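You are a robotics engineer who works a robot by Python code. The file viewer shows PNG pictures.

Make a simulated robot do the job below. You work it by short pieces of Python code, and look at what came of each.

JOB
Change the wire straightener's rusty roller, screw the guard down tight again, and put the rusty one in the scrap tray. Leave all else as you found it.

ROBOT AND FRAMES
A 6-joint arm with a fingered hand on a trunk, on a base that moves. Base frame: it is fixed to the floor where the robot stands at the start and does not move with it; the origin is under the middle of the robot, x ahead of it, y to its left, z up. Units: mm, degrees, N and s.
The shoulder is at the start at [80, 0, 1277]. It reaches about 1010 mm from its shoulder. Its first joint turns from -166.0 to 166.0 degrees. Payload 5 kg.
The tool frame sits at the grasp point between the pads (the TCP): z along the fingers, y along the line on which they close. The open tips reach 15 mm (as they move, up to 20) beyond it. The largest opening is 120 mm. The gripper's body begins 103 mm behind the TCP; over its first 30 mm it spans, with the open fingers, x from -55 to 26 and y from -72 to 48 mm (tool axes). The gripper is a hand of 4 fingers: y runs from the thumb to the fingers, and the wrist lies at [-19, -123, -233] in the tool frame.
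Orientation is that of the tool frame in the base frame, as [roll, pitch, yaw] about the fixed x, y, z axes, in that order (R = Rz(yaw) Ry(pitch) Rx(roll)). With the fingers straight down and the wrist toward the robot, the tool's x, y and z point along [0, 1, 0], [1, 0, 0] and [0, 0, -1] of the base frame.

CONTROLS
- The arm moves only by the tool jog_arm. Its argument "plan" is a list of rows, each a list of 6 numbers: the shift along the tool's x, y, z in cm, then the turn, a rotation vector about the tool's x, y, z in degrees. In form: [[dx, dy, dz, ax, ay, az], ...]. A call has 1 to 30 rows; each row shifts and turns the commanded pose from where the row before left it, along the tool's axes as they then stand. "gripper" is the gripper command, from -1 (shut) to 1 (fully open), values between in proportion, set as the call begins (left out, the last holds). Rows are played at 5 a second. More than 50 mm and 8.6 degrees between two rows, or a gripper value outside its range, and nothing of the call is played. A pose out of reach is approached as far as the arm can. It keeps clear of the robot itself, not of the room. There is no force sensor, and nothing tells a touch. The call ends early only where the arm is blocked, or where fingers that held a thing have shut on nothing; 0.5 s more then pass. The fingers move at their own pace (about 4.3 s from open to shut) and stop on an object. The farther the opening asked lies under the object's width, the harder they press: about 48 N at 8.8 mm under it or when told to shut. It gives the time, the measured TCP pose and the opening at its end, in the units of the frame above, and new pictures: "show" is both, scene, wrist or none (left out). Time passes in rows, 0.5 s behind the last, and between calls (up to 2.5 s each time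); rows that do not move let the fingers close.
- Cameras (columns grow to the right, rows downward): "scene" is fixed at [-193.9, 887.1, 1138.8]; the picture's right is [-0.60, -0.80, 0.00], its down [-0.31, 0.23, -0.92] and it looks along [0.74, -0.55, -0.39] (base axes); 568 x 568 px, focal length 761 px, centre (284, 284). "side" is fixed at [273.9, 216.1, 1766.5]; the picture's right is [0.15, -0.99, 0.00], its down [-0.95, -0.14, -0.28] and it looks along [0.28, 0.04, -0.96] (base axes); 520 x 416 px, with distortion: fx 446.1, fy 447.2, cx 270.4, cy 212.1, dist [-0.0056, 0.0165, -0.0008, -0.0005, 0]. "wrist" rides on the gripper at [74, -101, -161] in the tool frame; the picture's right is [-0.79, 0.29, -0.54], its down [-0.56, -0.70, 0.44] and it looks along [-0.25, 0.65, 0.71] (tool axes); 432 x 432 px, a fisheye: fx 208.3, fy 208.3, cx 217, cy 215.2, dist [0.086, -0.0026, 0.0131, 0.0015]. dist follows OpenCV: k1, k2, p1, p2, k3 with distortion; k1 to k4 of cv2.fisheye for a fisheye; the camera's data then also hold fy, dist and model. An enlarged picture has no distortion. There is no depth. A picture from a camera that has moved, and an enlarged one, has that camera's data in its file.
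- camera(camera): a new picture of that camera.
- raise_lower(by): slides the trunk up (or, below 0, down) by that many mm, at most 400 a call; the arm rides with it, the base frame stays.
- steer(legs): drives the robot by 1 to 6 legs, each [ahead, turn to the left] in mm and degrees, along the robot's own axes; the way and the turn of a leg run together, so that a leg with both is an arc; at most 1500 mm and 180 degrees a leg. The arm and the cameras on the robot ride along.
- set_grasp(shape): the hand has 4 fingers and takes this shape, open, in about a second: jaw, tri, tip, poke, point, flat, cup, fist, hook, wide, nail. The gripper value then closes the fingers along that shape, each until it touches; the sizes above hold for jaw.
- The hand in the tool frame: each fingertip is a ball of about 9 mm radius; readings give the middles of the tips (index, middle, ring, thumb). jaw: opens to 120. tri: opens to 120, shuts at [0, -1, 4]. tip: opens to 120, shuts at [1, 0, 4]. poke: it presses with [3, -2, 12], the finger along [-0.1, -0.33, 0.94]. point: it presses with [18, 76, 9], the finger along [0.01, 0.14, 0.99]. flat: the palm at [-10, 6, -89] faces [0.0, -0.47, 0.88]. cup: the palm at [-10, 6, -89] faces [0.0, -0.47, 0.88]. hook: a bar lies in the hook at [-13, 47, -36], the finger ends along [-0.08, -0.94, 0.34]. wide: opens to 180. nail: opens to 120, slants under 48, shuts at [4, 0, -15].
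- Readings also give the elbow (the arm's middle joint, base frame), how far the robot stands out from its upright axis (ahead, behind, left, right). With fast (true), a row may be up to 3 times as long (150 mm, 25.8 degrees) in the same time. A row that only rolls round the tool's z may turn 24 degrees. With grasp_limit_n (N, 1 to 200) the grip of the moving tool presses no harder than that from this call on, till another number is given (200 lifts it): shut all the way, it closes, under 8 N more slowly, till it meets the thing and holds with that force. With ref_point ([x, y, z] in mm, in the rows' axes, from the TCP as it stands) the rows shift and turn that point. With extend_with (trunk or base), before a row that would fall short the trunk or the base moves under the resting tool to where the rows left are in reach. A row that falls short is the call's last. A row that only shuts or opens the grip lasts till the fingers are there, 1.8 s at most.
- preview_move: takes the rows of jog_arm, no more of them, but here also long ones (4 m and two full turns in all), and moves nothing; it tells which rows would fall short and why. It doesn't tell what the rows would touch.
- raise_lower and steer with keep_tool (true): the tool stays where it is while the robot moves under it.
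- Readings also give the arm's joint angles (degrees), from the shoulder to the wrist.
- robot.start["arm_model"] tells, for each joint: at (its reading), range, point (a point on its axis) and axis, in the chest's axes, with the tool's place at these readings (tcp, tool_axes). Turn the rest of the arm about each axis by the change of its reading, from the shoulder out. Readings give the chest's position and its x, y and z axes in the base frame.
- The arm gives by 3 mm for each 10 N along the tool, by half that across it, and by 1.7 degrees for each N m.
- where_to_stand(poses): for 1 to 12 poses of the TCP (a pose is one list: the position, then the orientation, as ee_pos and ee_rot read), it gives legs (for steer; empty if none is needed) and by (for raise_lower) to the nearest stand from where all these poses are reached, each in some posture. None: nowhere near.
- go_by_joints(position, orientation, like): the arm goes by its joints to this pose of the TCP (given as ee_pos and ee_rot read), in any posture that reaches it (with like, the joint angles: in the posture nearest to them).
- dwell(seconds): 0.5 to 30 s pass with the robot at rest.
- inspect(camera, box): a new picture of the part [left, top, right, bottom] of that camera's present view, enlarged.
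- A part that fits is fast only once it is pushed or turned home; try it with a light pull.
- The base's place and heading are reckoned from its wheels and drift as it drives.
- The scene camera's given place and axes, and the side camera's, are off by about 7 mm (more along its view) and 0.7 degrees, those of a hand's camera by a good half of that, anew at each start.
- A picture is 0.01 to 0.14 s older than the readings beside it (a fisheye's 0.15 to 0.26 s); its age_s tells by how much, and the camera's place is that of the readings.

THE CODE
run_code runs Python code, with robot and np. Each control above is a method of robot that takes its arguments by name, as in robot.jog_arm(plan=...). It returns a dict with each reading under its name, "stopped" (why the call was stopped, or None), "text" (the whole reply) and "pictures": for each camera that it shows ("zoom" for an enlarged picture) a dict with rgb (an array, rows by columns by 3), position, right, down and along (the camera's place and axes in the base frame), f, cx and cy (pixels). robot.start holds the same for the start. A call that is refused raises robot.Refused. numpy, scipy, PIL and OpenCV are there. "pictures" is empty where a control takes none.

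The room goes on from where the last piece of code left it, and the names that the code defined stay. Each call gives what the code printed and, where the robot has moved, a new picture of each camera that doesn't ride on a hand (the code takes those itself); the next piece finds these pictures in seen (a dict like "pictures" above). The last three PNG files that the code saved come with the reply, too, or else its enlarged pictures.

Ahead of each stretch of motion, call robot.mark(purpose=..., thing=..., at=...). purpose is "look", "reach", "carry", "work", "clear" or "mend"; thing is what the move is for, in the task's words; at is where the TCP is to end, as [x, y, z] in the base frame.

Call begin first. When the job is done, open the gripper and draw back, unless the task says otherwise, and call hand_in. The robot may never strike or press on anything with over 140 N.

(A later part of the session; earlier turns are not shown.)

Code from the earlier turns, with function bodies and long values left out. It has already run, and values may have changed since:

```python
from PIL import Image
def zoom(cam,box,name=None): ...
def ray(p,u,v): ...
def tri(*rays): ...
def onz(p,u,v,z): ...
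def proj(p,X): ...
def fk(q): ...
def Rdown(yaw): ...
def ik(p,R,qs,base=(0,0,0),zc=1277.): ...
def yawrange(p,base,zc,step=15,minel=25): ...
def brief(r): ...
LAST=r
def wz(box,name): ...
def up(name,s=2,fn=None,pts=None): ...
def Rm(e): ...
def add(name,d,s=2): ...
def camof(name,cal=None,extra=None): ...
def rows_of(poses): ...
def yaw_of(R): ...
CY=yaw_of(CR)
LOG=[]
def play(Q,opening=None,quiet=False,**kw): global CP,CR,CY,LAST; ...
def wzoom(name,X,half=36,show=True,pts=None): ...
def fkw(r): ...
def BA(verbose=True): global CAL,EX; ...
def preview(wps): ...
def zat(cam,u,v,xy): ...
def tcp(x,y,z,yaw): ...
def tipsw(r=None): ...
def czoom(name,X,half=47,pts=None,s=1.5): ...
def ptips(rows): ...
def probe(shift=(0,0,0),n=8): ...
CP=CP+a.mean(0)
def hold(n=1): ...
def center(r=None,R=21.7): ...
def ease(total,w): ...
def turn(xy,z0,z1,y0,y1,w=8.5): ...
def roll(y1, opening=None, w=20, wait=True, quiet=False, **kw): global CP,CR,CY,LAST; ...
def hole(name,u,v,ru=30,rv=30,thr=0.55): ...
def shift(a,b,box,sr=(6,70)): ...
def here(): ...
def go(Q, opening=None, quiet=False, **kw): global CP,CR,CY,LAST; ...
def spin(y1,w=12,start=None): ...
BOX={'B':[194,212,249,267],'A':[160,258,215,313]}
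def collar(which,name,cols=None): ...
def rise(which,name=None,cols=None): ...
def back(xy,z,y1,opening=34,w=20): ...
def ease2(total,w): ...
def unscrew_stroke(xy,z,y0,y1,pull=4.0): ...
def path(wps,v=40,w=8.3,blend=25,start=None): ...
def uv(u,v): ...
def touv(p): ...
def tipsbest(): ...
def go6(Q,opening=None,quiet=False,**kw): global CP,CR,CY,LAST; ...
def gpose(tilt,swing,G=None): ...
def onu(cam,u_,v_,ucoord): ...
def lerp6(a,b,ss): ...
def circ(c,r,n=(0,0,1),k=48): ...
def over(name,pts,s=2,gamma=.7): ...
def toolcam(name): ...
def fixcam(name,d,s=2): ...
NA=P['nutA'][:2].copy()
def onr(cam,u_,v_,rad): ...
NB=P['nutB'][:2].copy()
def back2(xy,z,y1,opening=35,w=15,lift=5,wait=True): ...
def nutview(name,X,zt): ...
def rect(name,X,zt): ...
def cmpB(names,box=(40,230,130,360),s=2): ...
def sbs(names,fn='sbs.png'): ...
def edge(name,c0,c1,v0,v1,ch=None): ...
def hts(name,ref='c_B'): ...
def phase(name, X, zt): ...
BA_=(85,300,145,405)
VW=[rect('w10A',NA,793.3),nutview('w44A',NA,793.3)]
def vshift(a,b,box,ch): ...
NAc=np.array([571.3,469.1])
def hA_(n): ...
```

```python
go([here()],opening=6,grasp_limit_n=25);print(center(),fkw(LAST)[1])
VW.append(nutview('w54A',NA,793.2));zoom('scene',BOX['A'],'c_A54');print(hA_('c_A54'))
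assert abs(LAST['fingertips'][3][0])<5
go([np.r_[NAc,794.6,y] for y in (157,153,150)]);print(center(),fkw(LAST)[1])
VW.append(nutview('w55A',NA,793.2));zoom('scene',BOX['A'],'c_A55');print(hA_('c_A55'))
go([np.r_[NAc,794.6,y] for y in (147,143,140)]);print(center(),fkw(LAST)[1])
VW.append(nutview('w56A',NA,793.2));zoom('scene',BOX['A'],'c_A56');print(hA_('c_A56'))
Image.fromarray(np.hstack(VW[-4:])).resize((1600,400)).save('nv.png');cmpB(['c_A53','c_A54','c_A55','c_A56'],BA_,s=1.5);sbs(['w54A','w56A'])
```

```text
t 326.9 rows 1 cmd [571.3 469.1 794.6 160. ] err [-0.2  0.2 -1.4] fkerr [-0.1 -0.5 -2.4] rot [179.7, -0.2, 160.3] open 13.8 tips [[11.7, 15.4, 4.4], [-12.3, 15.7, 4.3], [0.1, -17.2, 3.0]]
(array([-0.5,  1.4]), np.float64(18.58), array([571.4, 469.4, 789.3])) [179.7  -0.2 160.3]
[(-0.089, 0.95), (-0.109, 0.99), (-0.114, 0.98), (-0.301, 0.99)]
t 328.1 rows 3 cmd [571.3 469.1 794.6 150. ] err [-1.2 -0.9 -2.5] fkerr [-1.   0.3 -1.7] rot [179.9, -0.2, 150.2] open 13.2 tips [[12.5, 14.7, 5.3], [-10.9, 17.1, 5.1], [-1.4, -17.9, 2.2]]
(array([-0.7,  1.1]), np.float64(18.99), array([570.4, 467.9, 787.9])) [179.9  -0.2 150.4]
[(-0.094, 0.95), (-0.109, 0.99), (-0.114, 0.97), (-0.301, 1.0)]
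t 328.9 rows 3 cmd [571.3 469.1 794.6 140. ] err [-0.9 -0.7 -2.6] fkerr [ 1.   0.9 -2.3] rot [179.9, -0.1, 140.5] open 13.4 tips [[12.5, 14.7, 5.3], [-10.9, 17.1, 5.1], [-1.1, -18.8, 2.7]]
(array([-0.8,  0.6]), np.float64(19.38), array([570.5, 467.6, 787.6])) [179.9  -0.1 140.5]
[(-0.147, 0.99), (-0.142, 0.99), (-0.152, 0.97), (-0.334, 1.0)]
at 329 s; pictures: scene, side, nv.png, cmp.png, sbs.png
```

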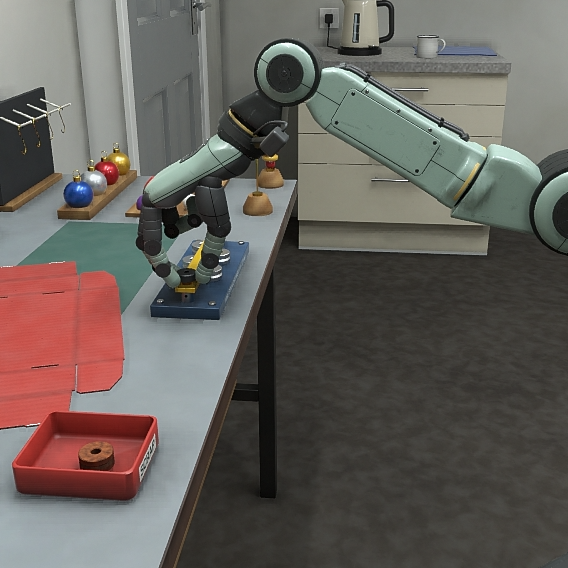

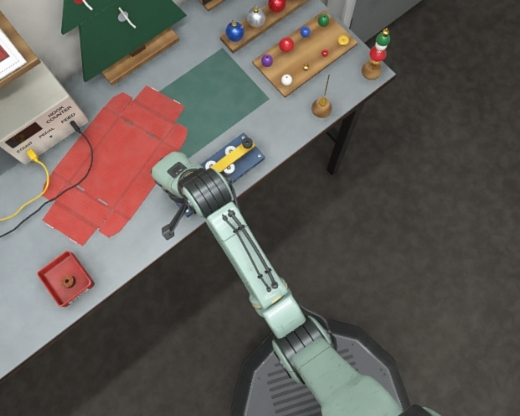

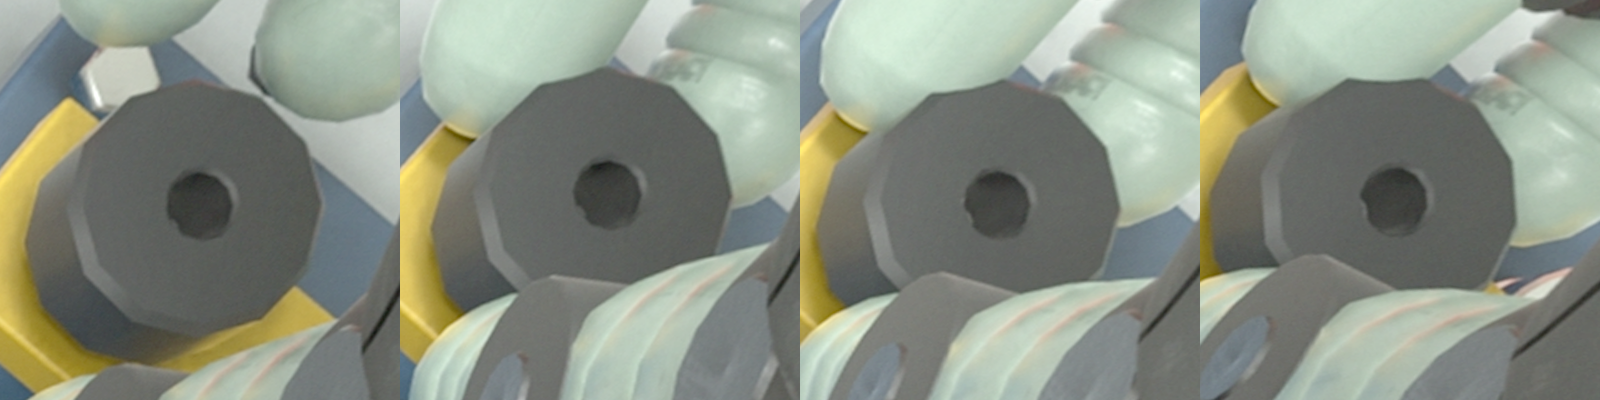

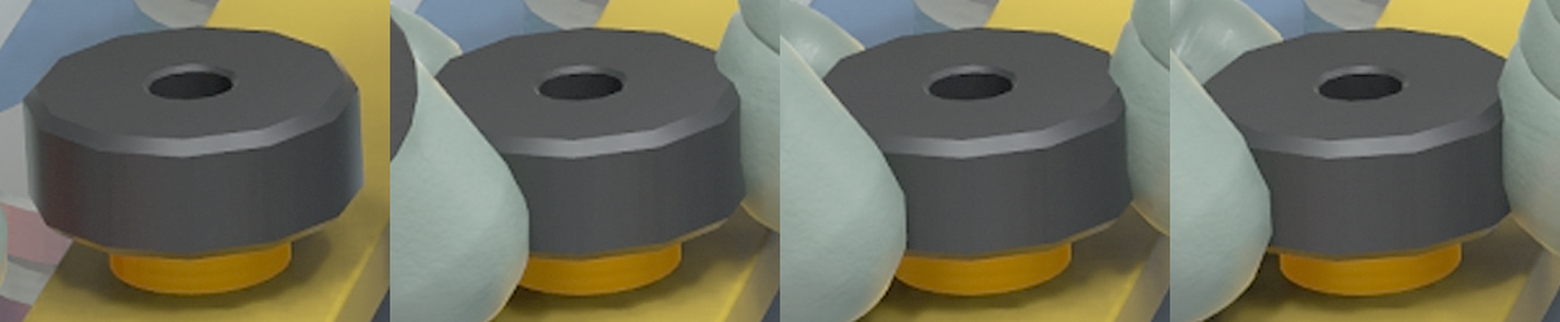

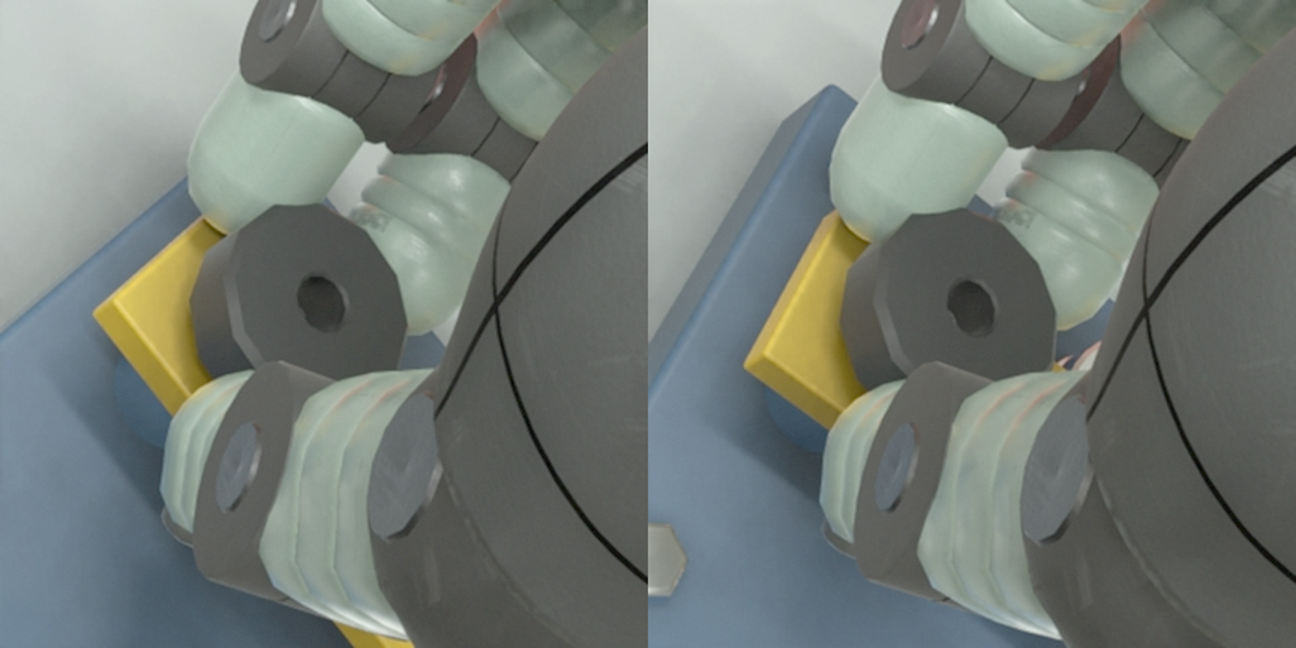

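```python
zoom('scene',BOX['A'],'c_A57');VW.append(nutview('w57A',NA,793.2))
for n in ('c_A44','c_A46','c_A49','c_A52','c_A53','c_A54','c_A55','c_A56','c_A57'):
    print(n,'post dot, bolt',[(round(float(d/7.9),3),round(float(c),2)) for d,c in (vshift('c_A',n,(256,374,283,416),'g'),vshift('c_A',n,(505,440,560,502),'g'))],hA_(n) if n not in('c_A49','c_A52') else '')
cmpB(['c_A56','c_A57'],BA_,s=2.6);Image.fromarray(np.hstack(VW[-2:])).resize((1320,660)).save('nv.png')
for cp,cy,r in LOG[-14:]: print(r['time_s'],cy,round((r['ee_rot'][2]-cy+180)%360-180,1),r['opening'])
```

```text
c_A44 post dot, bolt [(0.0, 1.0), (-0.018, 0.98)] [(0.185, 0.99), (0.175, 0.99), (0.17, 0.99), (-0.314, 0.99)]
c_A46 post dot, bolt [(0.003, 1.0), (-0.043, 0.88)] [(0.068, 0.96), (0.048, 0.99), (0.048, 0.97), (-0.22, 1.0)]
c_A49 post dot, bolt [(0.0, 1.0), (-0.043, 0.9)] 
c_A52 post dot, bolt [(0.0, 1.0), (-0.041, 0.89)] 
c_A53 post dot, bolt [(0.003, 1.0), (-0.023, 0.97)] [(-0.008, 0.96), (-0.033, 0.99), (-0.033, 0.98), (-0.258, 1.0)]
c_A54 post dot, bolt [(0.003, 1.0), (-0.023, 0.97)] [(-0.089, 0.95), (-0.109, 0.99), (-0.114, 0.98), (-0.301, 0.99)]
c_A55 post dot, bolt [(0.0, 1.0), (-0.028, 0.96)] [(-0.094, 0.95), (-0.109, 0.99), (-0.114, 0.97), (-0.301, 1.0)]
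c_A56 post dot, bolt [(0.0, 1.0), (-0.03, 0.96)] [(-0.147, 0.99), (-0.142, 0.99), (-0.152, 0.97), (-0.334, 1.0)]
c_A57 post dot, bolt [(0.0, 1.0), (-0.03, 0.96)] [(-0.147, 0.99), (-0.144, 0.99), (-0.152, 0.97), (-0.334, 1.0)]
299.6 55.0 0.1 16.2
303.5 178.0 0.5 34.8
307.3 100.0 1.0 12.7
309.0 100.0 0.2 32.8
311.6 70.0 0.1 13.0
313.2 48.0 0.7 12.2
314.3 39.0 1.0 12.2
317.9 80.0 0.1 32.5
320.6 57.0 0.6 17.0
322.0 42.0 0.7 16.7
325.6 160.0 0.5 32.8
326.9 160.0 0.3 13.8
328.1 150.0 0.2 13.2
328.9 140.0 0.5 13.4
at 329 s; pictures: cmp.png, nv.png
```

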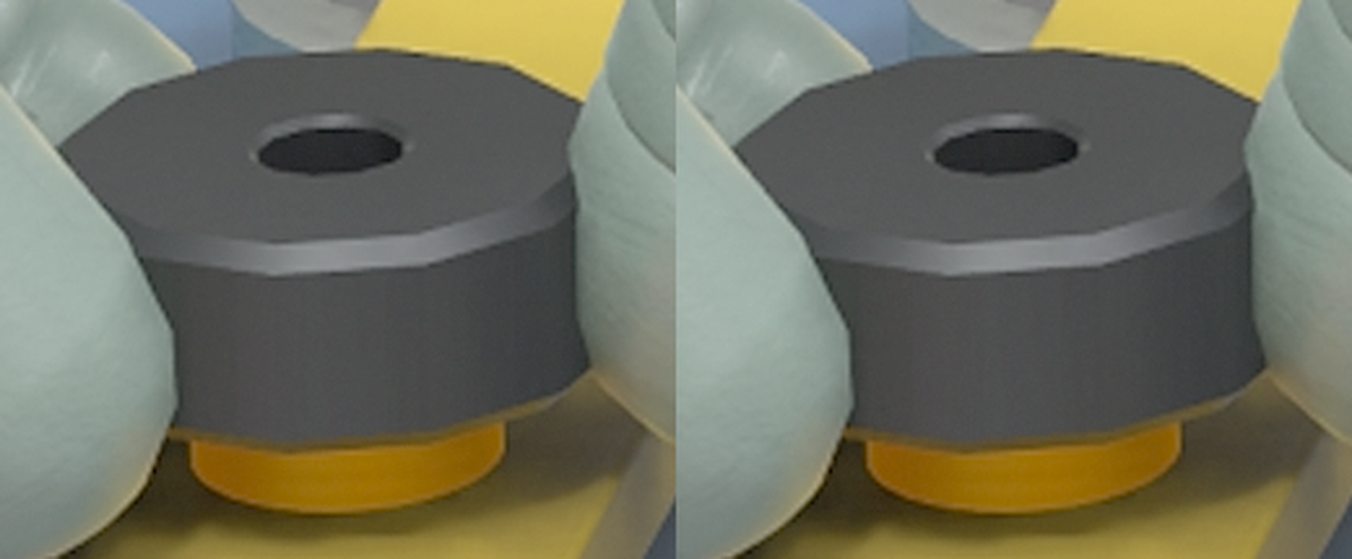

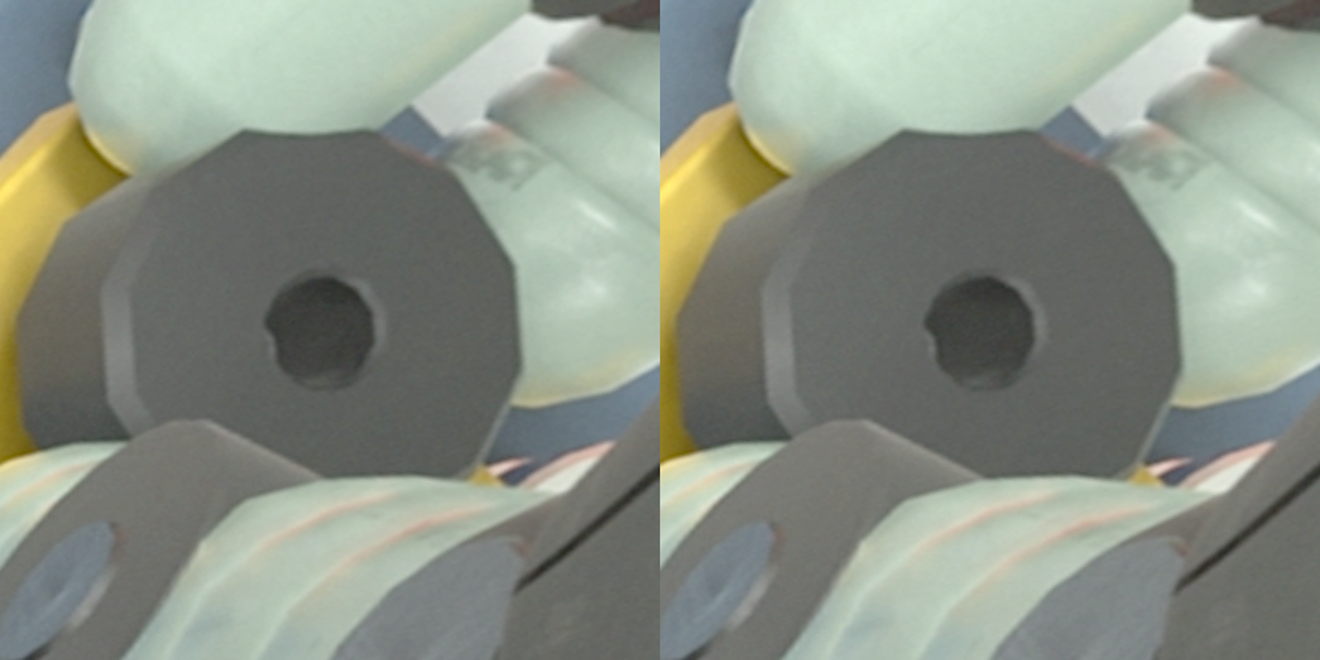

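```python
def wind():
    t=np.array(LAST['fingertips'])[[0,1,3]];c=center()[0];a=np.degrees(np.arctan2(t[:,0]-c[0],t[:,1]-c[1]));a[2]%=360
    return 'windup %.1f lag %.2f'%((a.sum()-179.5)/3,((LAST['ee_rot'][2]+fkw(LAST)[1][2])/2-CY+180)%360-180)
back2(NAc,795.2,220,opening=34,lift=5)
VW.append(nutview('w58A',NA,793.2))
go([here()]+[np.r_[NAc,795.2,y] for y in (217,212,206,200,194,189,185,182,180)],opening=6,grasp_limit_n=25);print(wind())
VW.append(nutview('w59A',NA,793.1));zoom('scene',BOX['A'],'c_A59')
Image.fromarray(np.hstack(VW[-3:])).resize((1500,500)).save('nv.png');cmpB(['c_A57','c_A59'],(85,400,125,425),s=2.2);sbs(['w58A','w59A'])
```

```text
back err [ 2.4 -1.  -0.6]
t 335.1 rows 10 cmd [571.3 469.1 795.2 180. ] err [-1.  -1.4 -2.2] fkerr [-1.  -1.5 -1.9] rot [180.0, -0.1, -179.3] open 18.3 tips [[12.0, 15.1, 3.9], [-11.0, 20.0, 4.0], [-3.1, -16.8, 1.2]]
windup 8.6 lag 0.70
at 335 s; pictures: scene, side, nv.png, cmp.png, sbs.png
```

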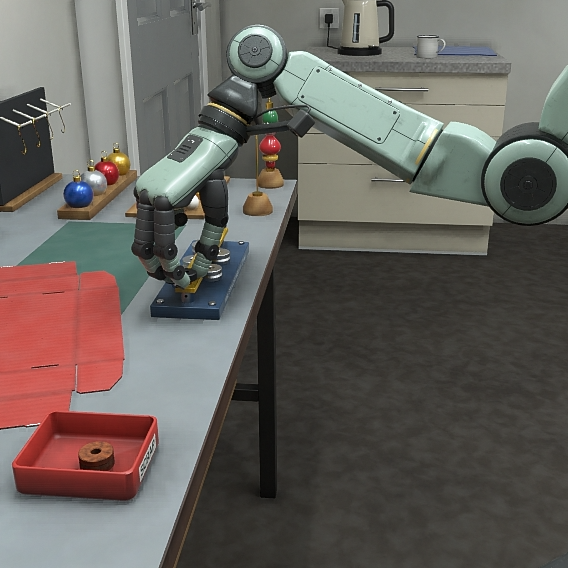

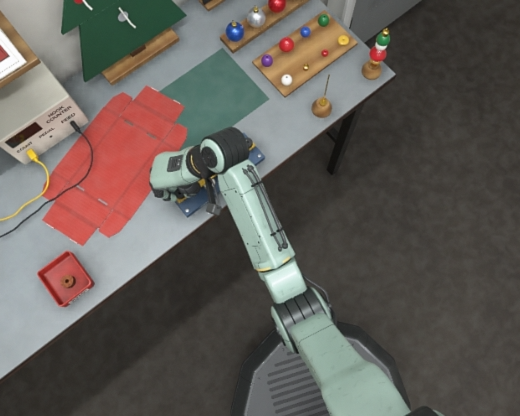

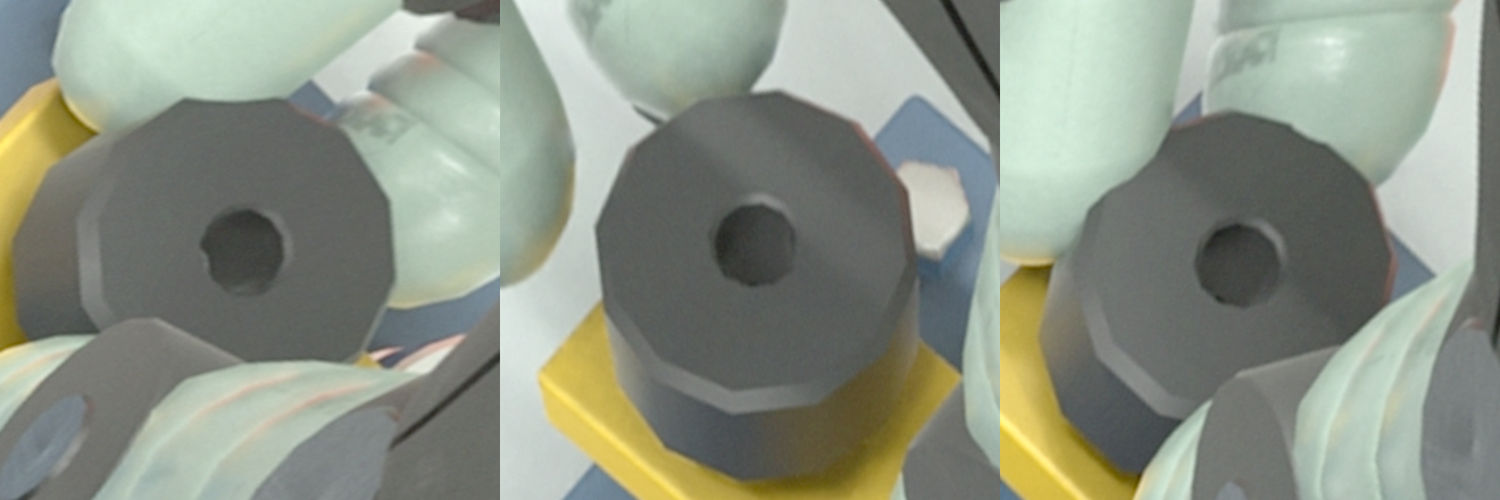

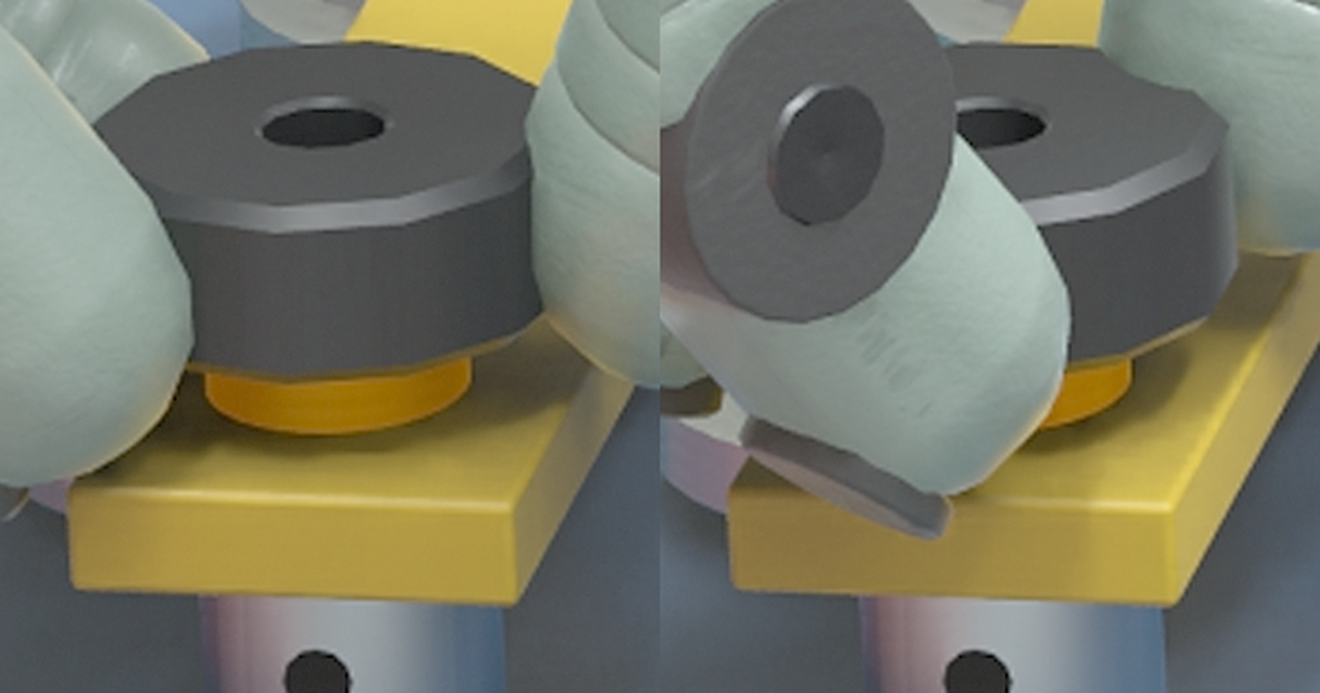

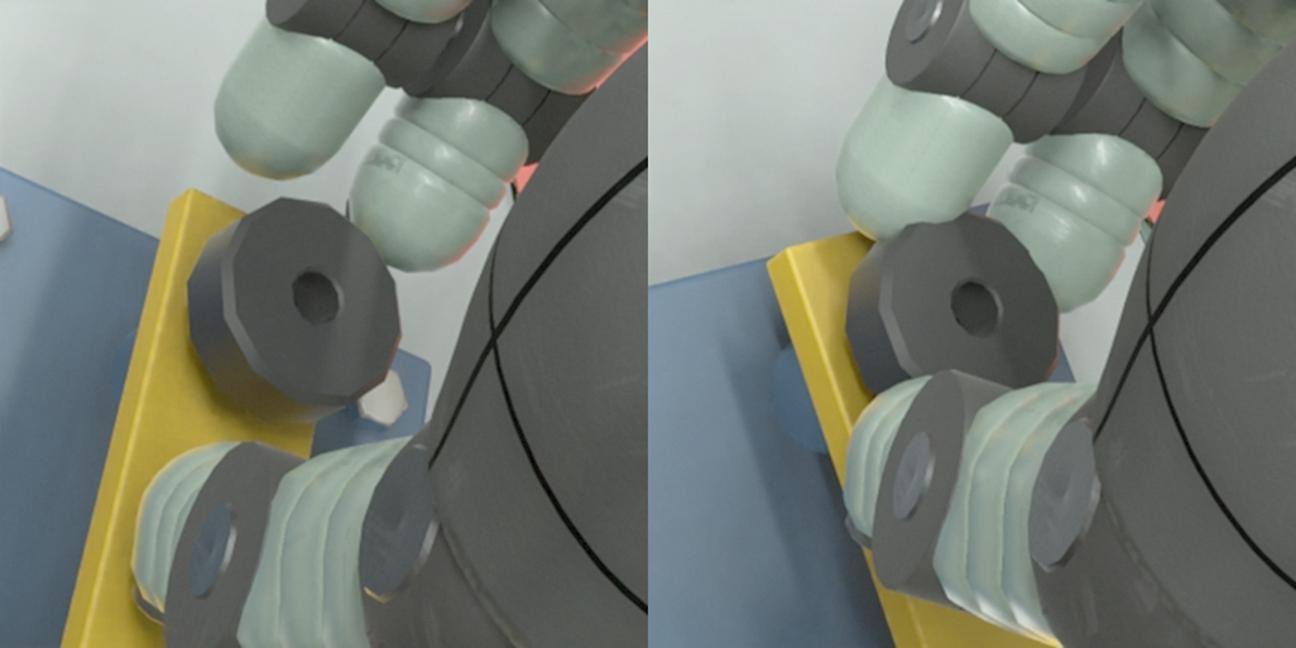

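```python
go([np.r_[NAc,795.2,y] for y in (177,173,169,166.5,165)]);print(wind())
VW.append(nutview('w60A',NA,793.1));zoom('scene',BOX['A'],'c_A60');print(hA_('c_A60'))
Image.fromarray(np.hstack(VW[-3:])).resize((1500,500)).save('nv.png');cmpB(['c_A59','c_A60'],(85,400,125,425),s=2.2);sbs(['w59A','w60A'])
```

```text
t 336.3 rows 5 cmd [571.3 469.1 795.2 165. ] err [-3.5 -0.6 -0.8] fkerr [-2.1 -0.  -1. ] rot [-180.0, -0.3, 165.7] open 17.6 tips [[12.3, 14.1, 3.6], [-12.3, 19.2, 4.1], [2.3, -17.0, 1.9]]
windup 2.7 lag 0.69
[(-0.154, 0.64), (-0.185, 0.99), (-0.18, 0.99), (-0.377, 0.98)]
at 336 s; pictures: scene, side, nv.png, cmp.png, sbs.png
```

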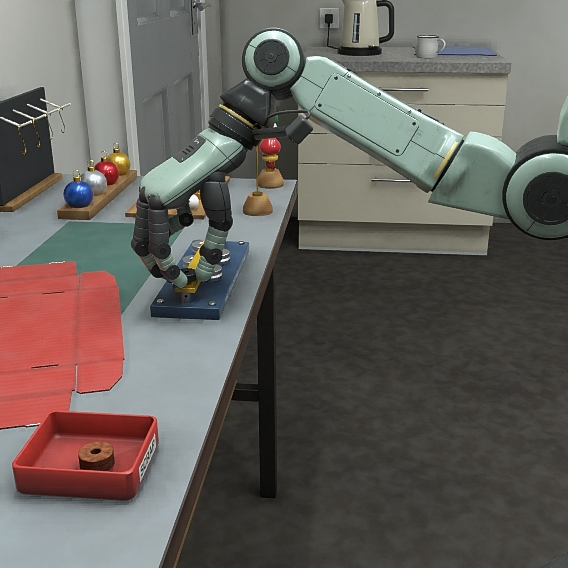

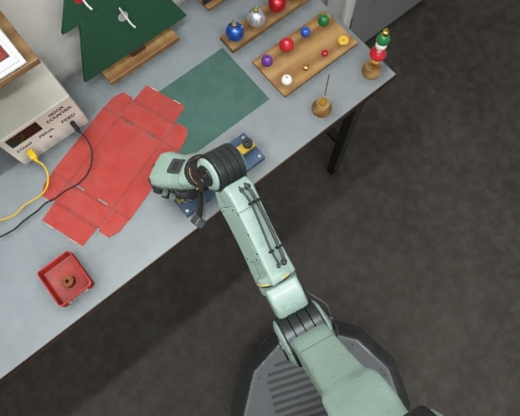

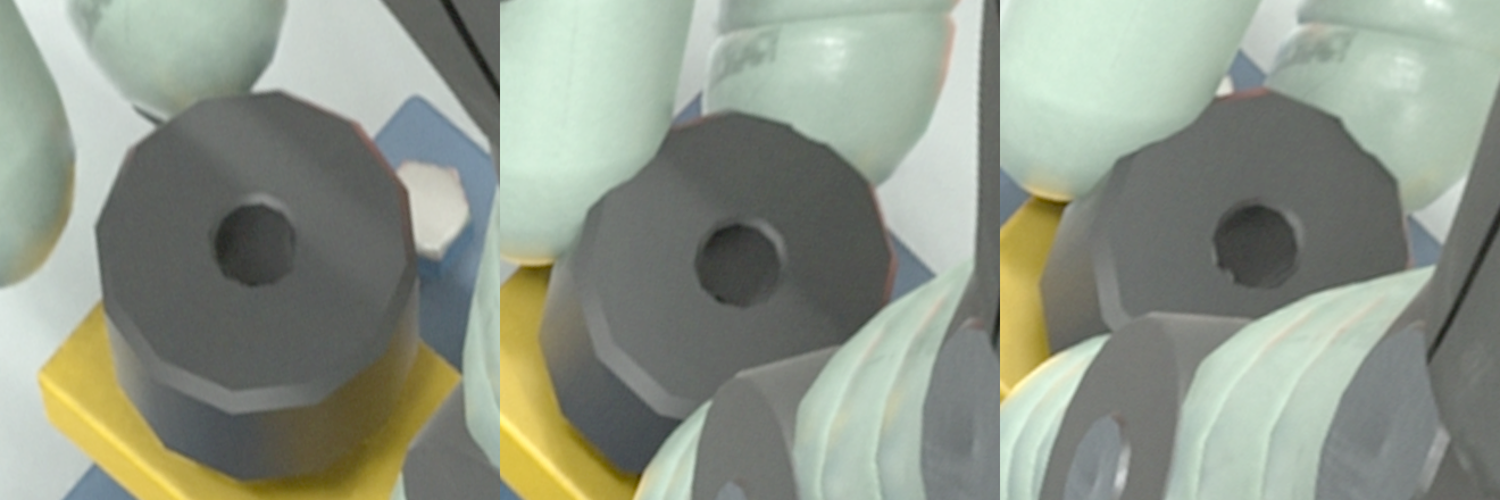

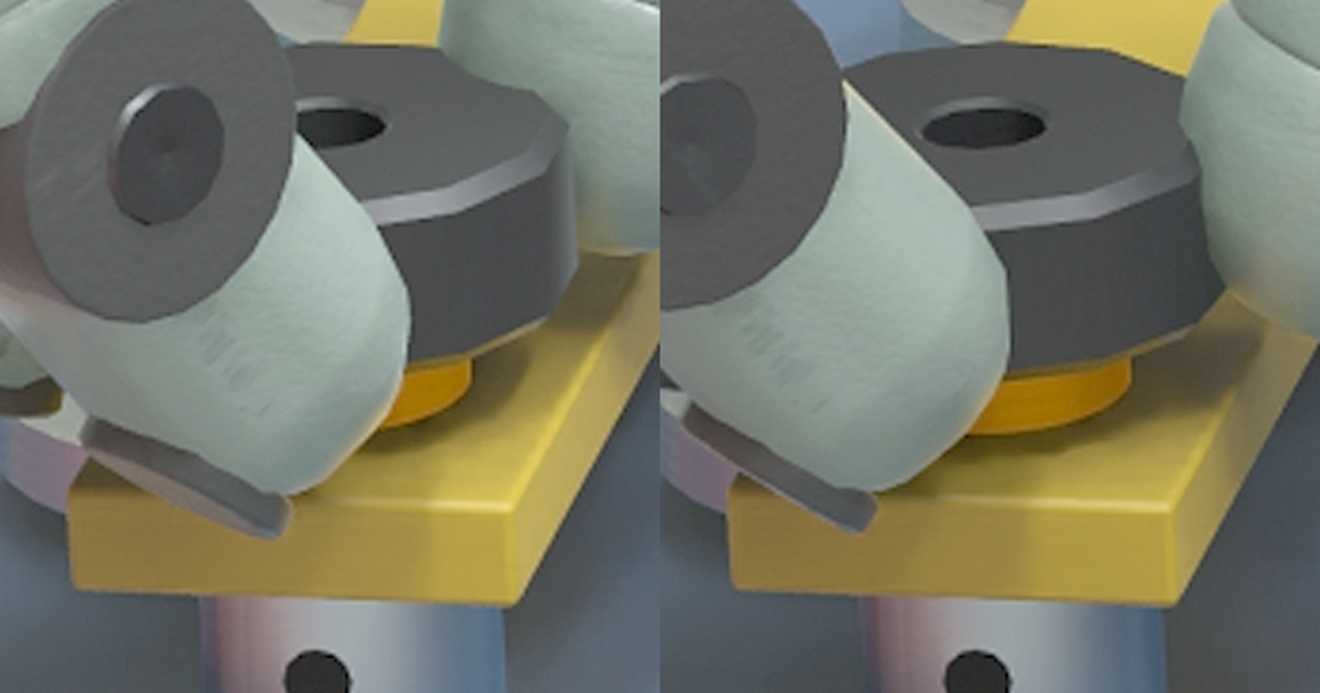

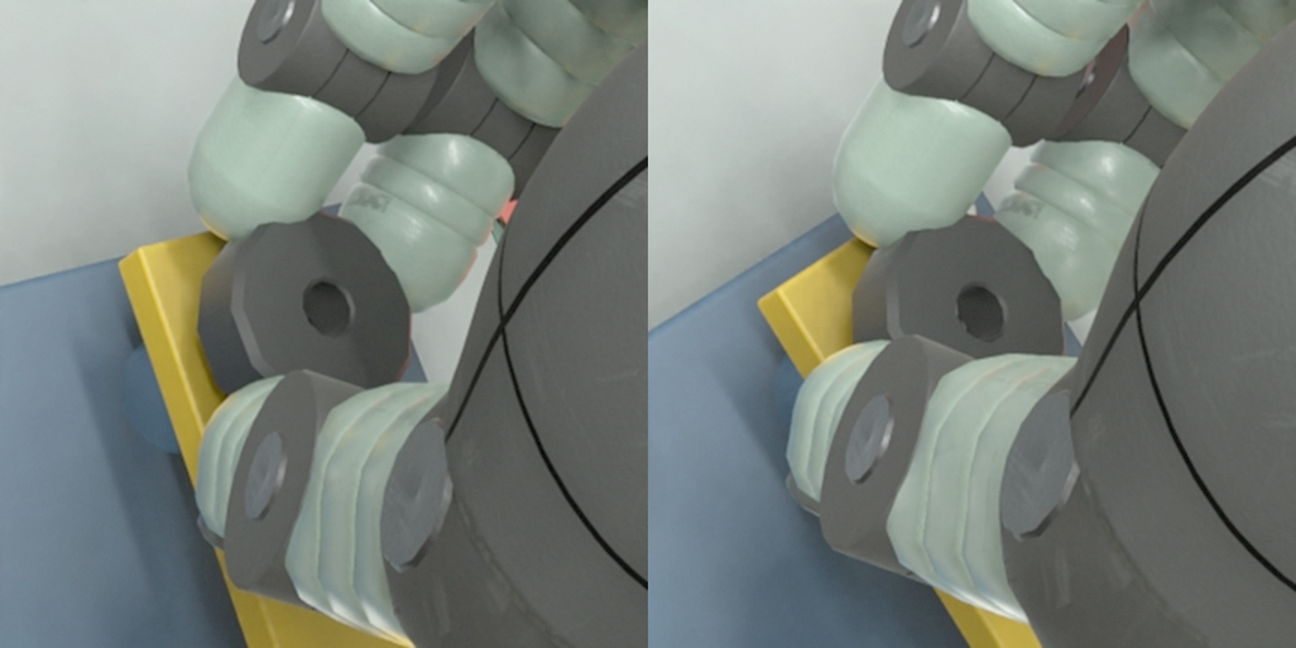

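```python
REF=np.array([0.8,1.2,0])
go([np.r_[NAc,795.0,y] for y in (162,158,154,150,146,143,141)],opening=5,grasp_limit_n=31);print(wind())
VW.append(nutview('w61A',NA,793.1));zoom('scene',BOX['A'],'c_A61');print(hA_('c_A61'))
Image.fromarray(np.hstack(VW[-3:])).resize((1500,500)).save('nv.png');cmpB(['c_A60','c_A61'],(85,400,125,425),s=2.2);sbs(['w60A','w61A'])
```

```text
t 337.9 rows 7 cmd [571.3 469.1 795.  141. ] err [-6.2  4.3 -2.8] fkerr [-6.   5.2 -1. ] rot [179.8, -0.2, 142.2] open 16.2 tips [[10.3, 9.9, 2.4], [-11.0, 20.8, 5.4], [5.6, -13.9, 2.1]]
windup 4.4 lag 1.20
[(-0.167, 0.95), (-0.185, 0.98), (-0.182, 0.97), (-0.365, 0.99)]
at 338 s; pictures: scene, side, nv.png, cmp.png, sbs.png
```

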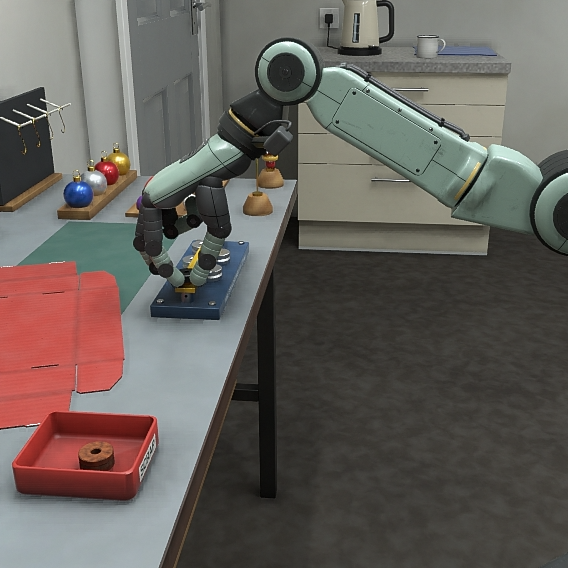

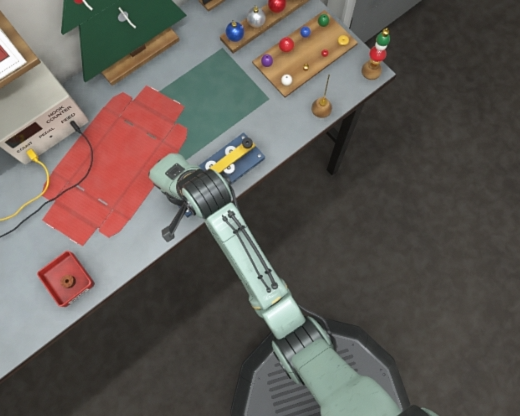

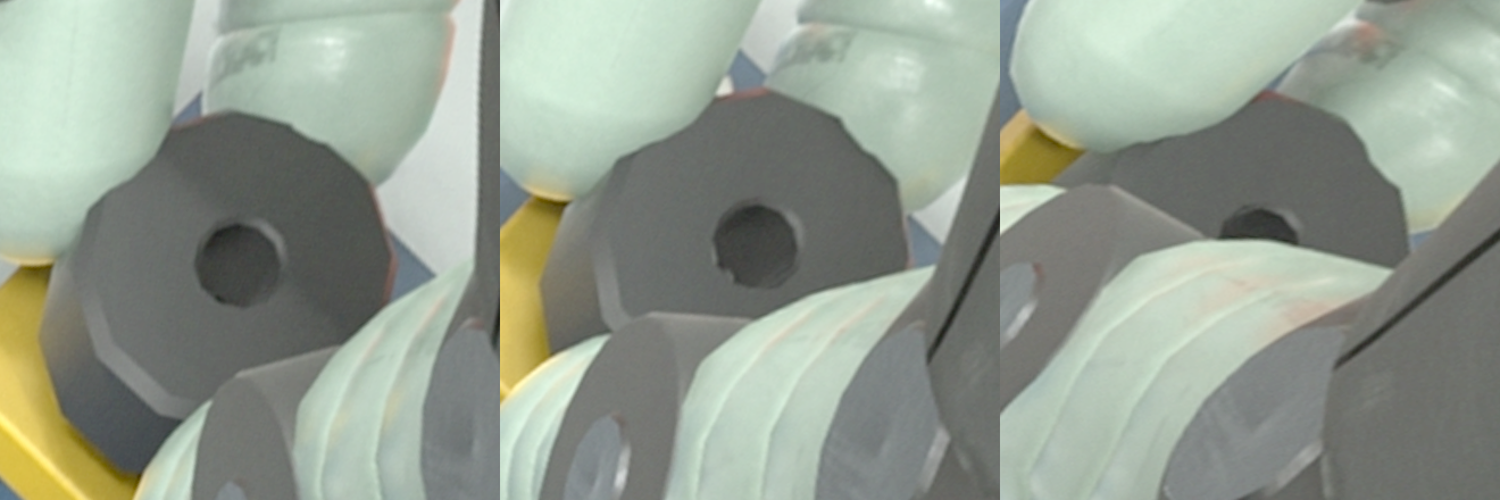

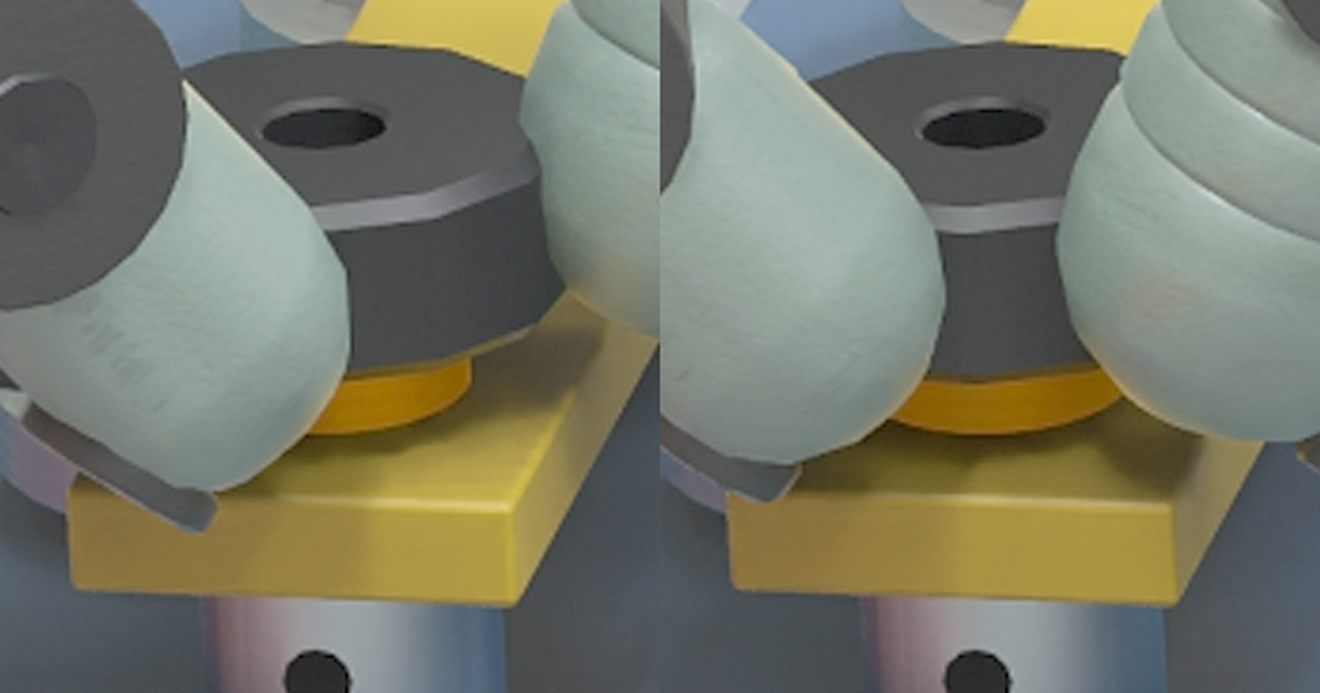

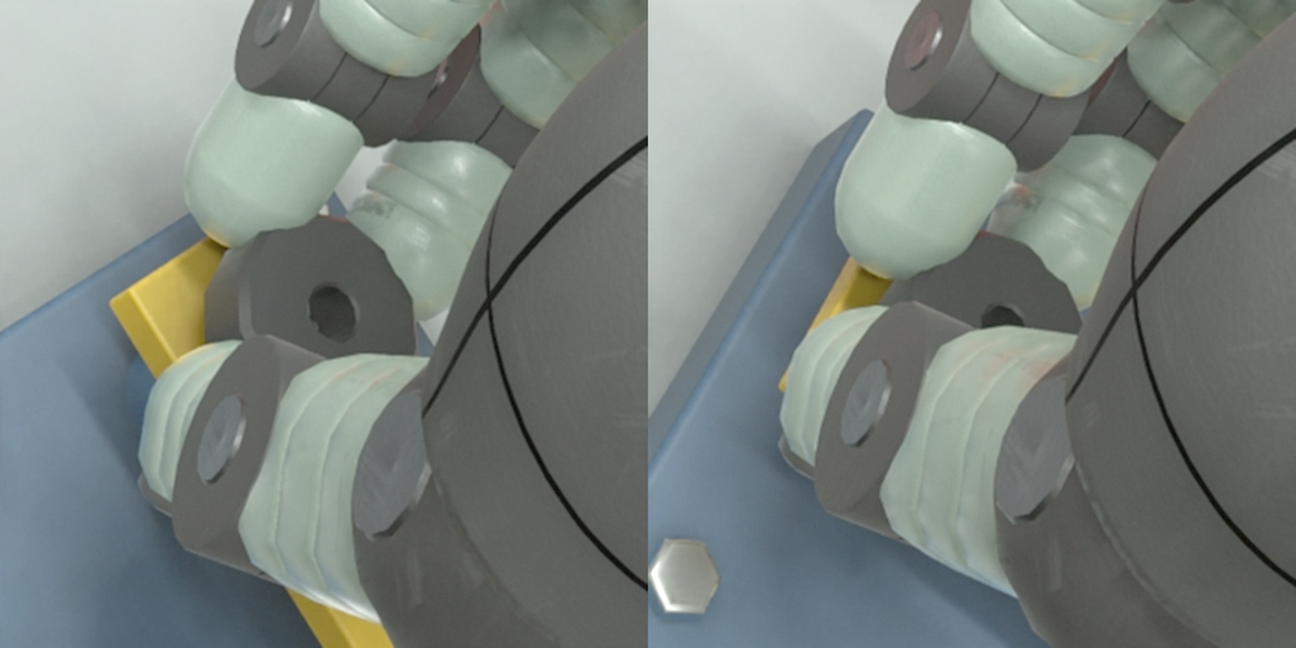

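```python
robot.mark(purpose="clear",thing="guard's left thumb nut",at=[*map(float,NAc),828.])
go([here()],opening=36,quiet=True)
REF=np.array([0.0,1.2,0]);NBc=np.array([719.2,334.1])
robot.mark(purpose="reach",thing="guard's right thumb nut",at=[*map(float,NBc),795.])
go(path([[*NAc,830,145],[*NBc,828,182],[*NBc,795.2,185]],v=30,blend=18))
zoom('scene',BOX['A'],'c_A62');print(hA_('c_A62'));cmpB(['c_A60','c_A62'],(85,400,125,425),s=2.2)
VW=[rect('w41B',NB,793.2),nutview('w62B',NB,793.2)]
err=(np.array(LAST['ee_pos'])+fkw(LAST)[0])/2-CP;assert np.linalg.norm(err[:2])<3
robot.mark(purpose="work",thing="guard's right thumb nut (tighten)",at=[*map(float,NBc),795.])
go([here()]+[np.r_[NBc,795.2,y] for y in (182,177,171,165,160,157,155)],opening=6,grasp_limit_n=25);print(wind())
VW.append(nutview('w63B',NB,793.1));zoom('scene',BOX['B'],'c_B63')
def hB_(n): return [(round(float(d/6.8),3),round(float(c),2)) for d,c in (vshift('c_B',n,(225,172,275,190),'rb'),vshift('c_B',n,(228,91,258,103),'g'),vshift('c_B',n,(228,74,258,88),'g'))]
print(hB_('c_B63'))
Image.fromarray(np.hstack(VW[-3:])).resize((1500,500)).save('nv.png');sbs(['w62B','w63B'])
```

```text
t 342.4 rows 13 cmd [719.2 334.1 795.2 185. ] err [ 1.6  0.1 -1.6] fkerr [ 1.2 -0.2 -0.4] rot [-179.6, -0.1, -174.9] open 34.8 tips [[11.0, 27.2, 4.8], [-11.0, 26.7, 4.8], [-0.3, -28.0, 3.6]]
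[(-0.124, 0.96), (-0.154, 0.99), (-0.154, 0.99), (-0.329, 1.0)]
t 345.1 rows 8 cmd [719.2 334.1 795.2 155. ] err [-0.5  0.2 -0.4] fkerr [-0.3 -0.5 -0.6] rot [-180.0, 0.0, 155.2] open 16.8 tips [[11.2, 17.1, 5.2], [-12.4, 16.6, 3.1], [-3.7, -18.6, 3.3]]
windup 2.7 lag 0.20
[(-0.094, 0.98), (-0.088, 0.99), (-0.088, 0.97)]
at 345 s; pictures: scene, side, cmp.png, nv.png, sbs.png
```

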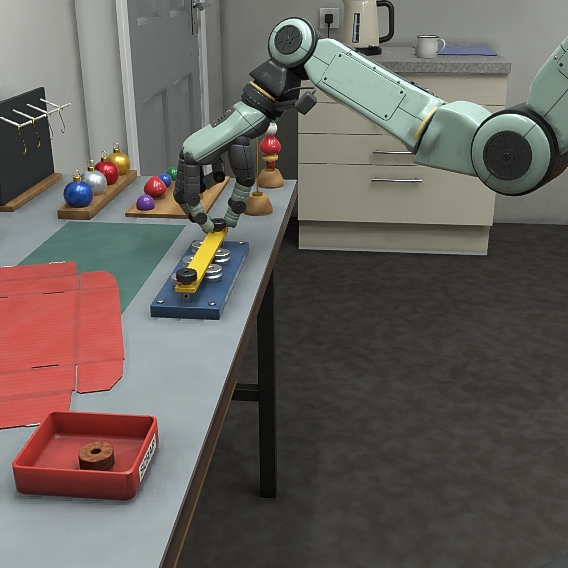

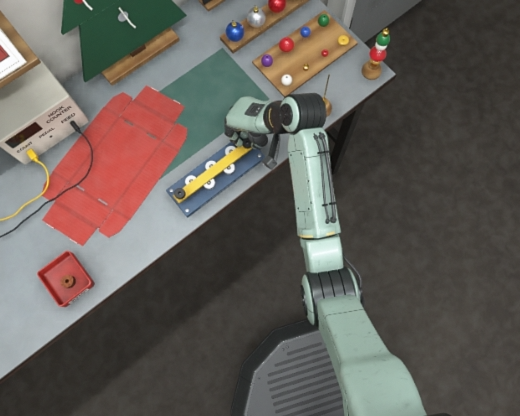

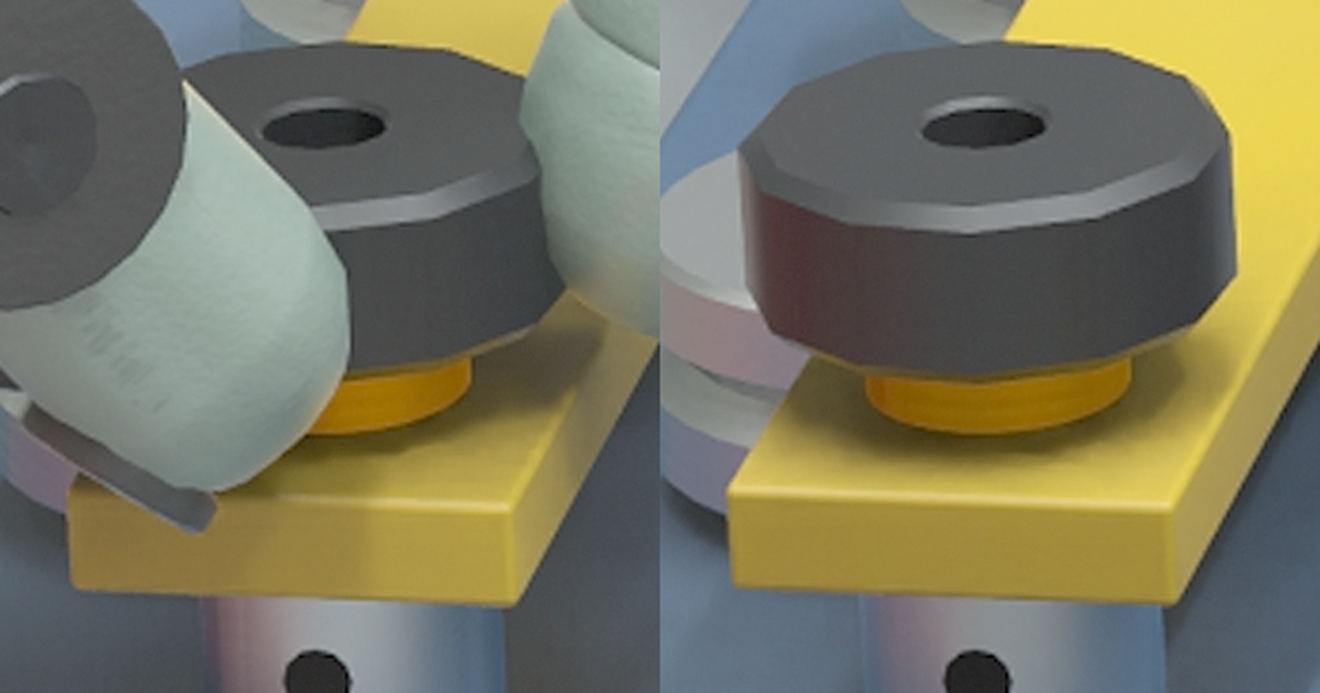

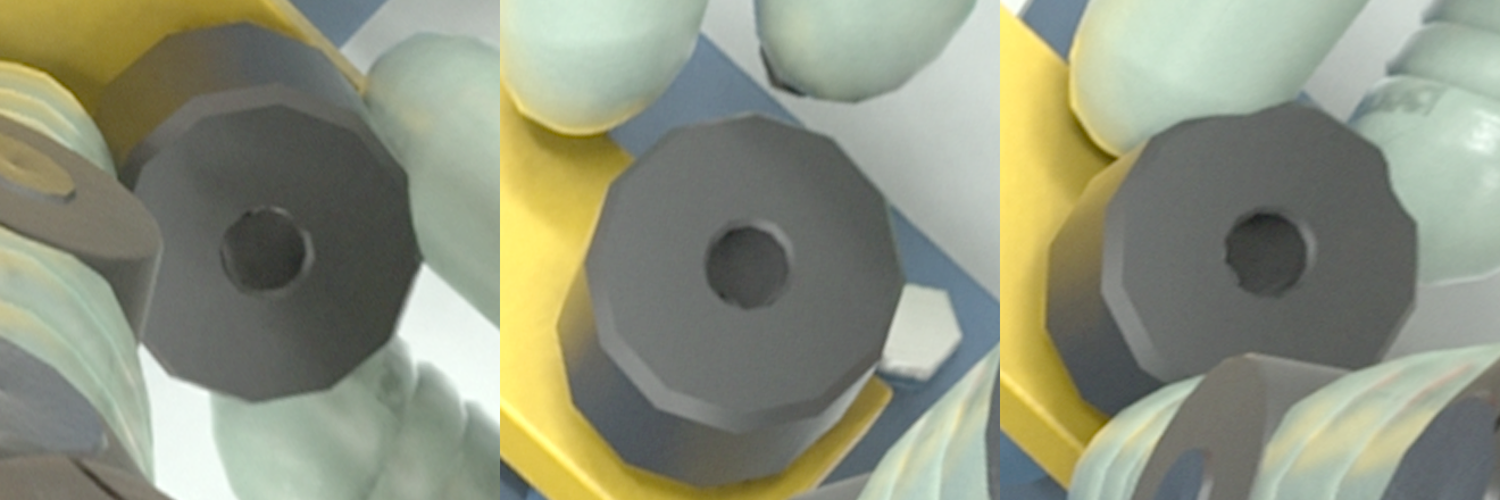

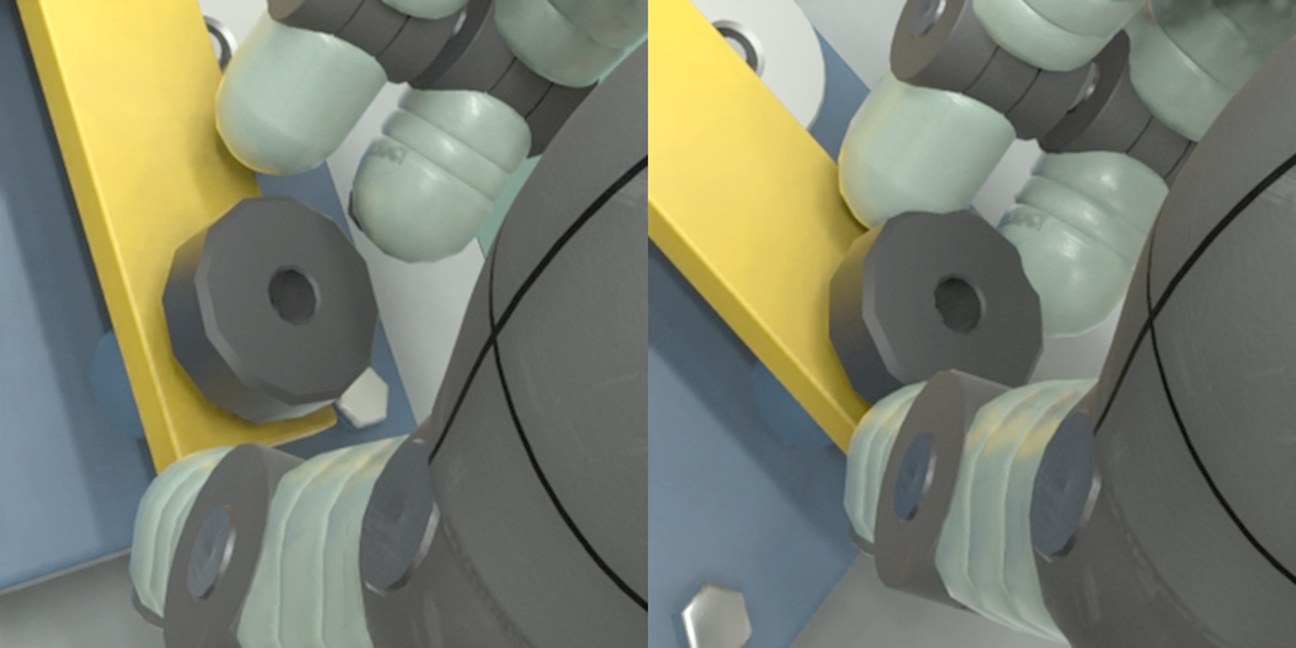

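```python
go([np.r_[NBc,795.2,y] for y in (152,147,141,135,130,127,125)]);print(wind())
VW.append(nutview('w64B',NB,793.1));zoom('scene',BOX['B'],'c_B64');print(hB_('c_B64'))
Image.fromarray(np.hstack(VW[-3:])).resize((1500,500)).save('nv.png');sbs(['w63B','w64B'])
```

```text
t 346.9 rows 7 cmd [719.2 334.1 795.2 125. ] err [-0.3 -0.4 -0.4] fkerr [-0.4 -1.2 -0.6] rot [-179.8, 0.1, 125.4] open 16.8 tips [[12.2, 17.0, 4.0], [-11.3, 16.0, 2.7], [-2.3, -17.7, 3.5]]
windup 1.9 lag 0.40
[(-0.174, 0.98), (-0.165, 0.98), (-0.15, 0.96)]
at 347 s; pictures: scene, side, nv.png, sbs.png
```

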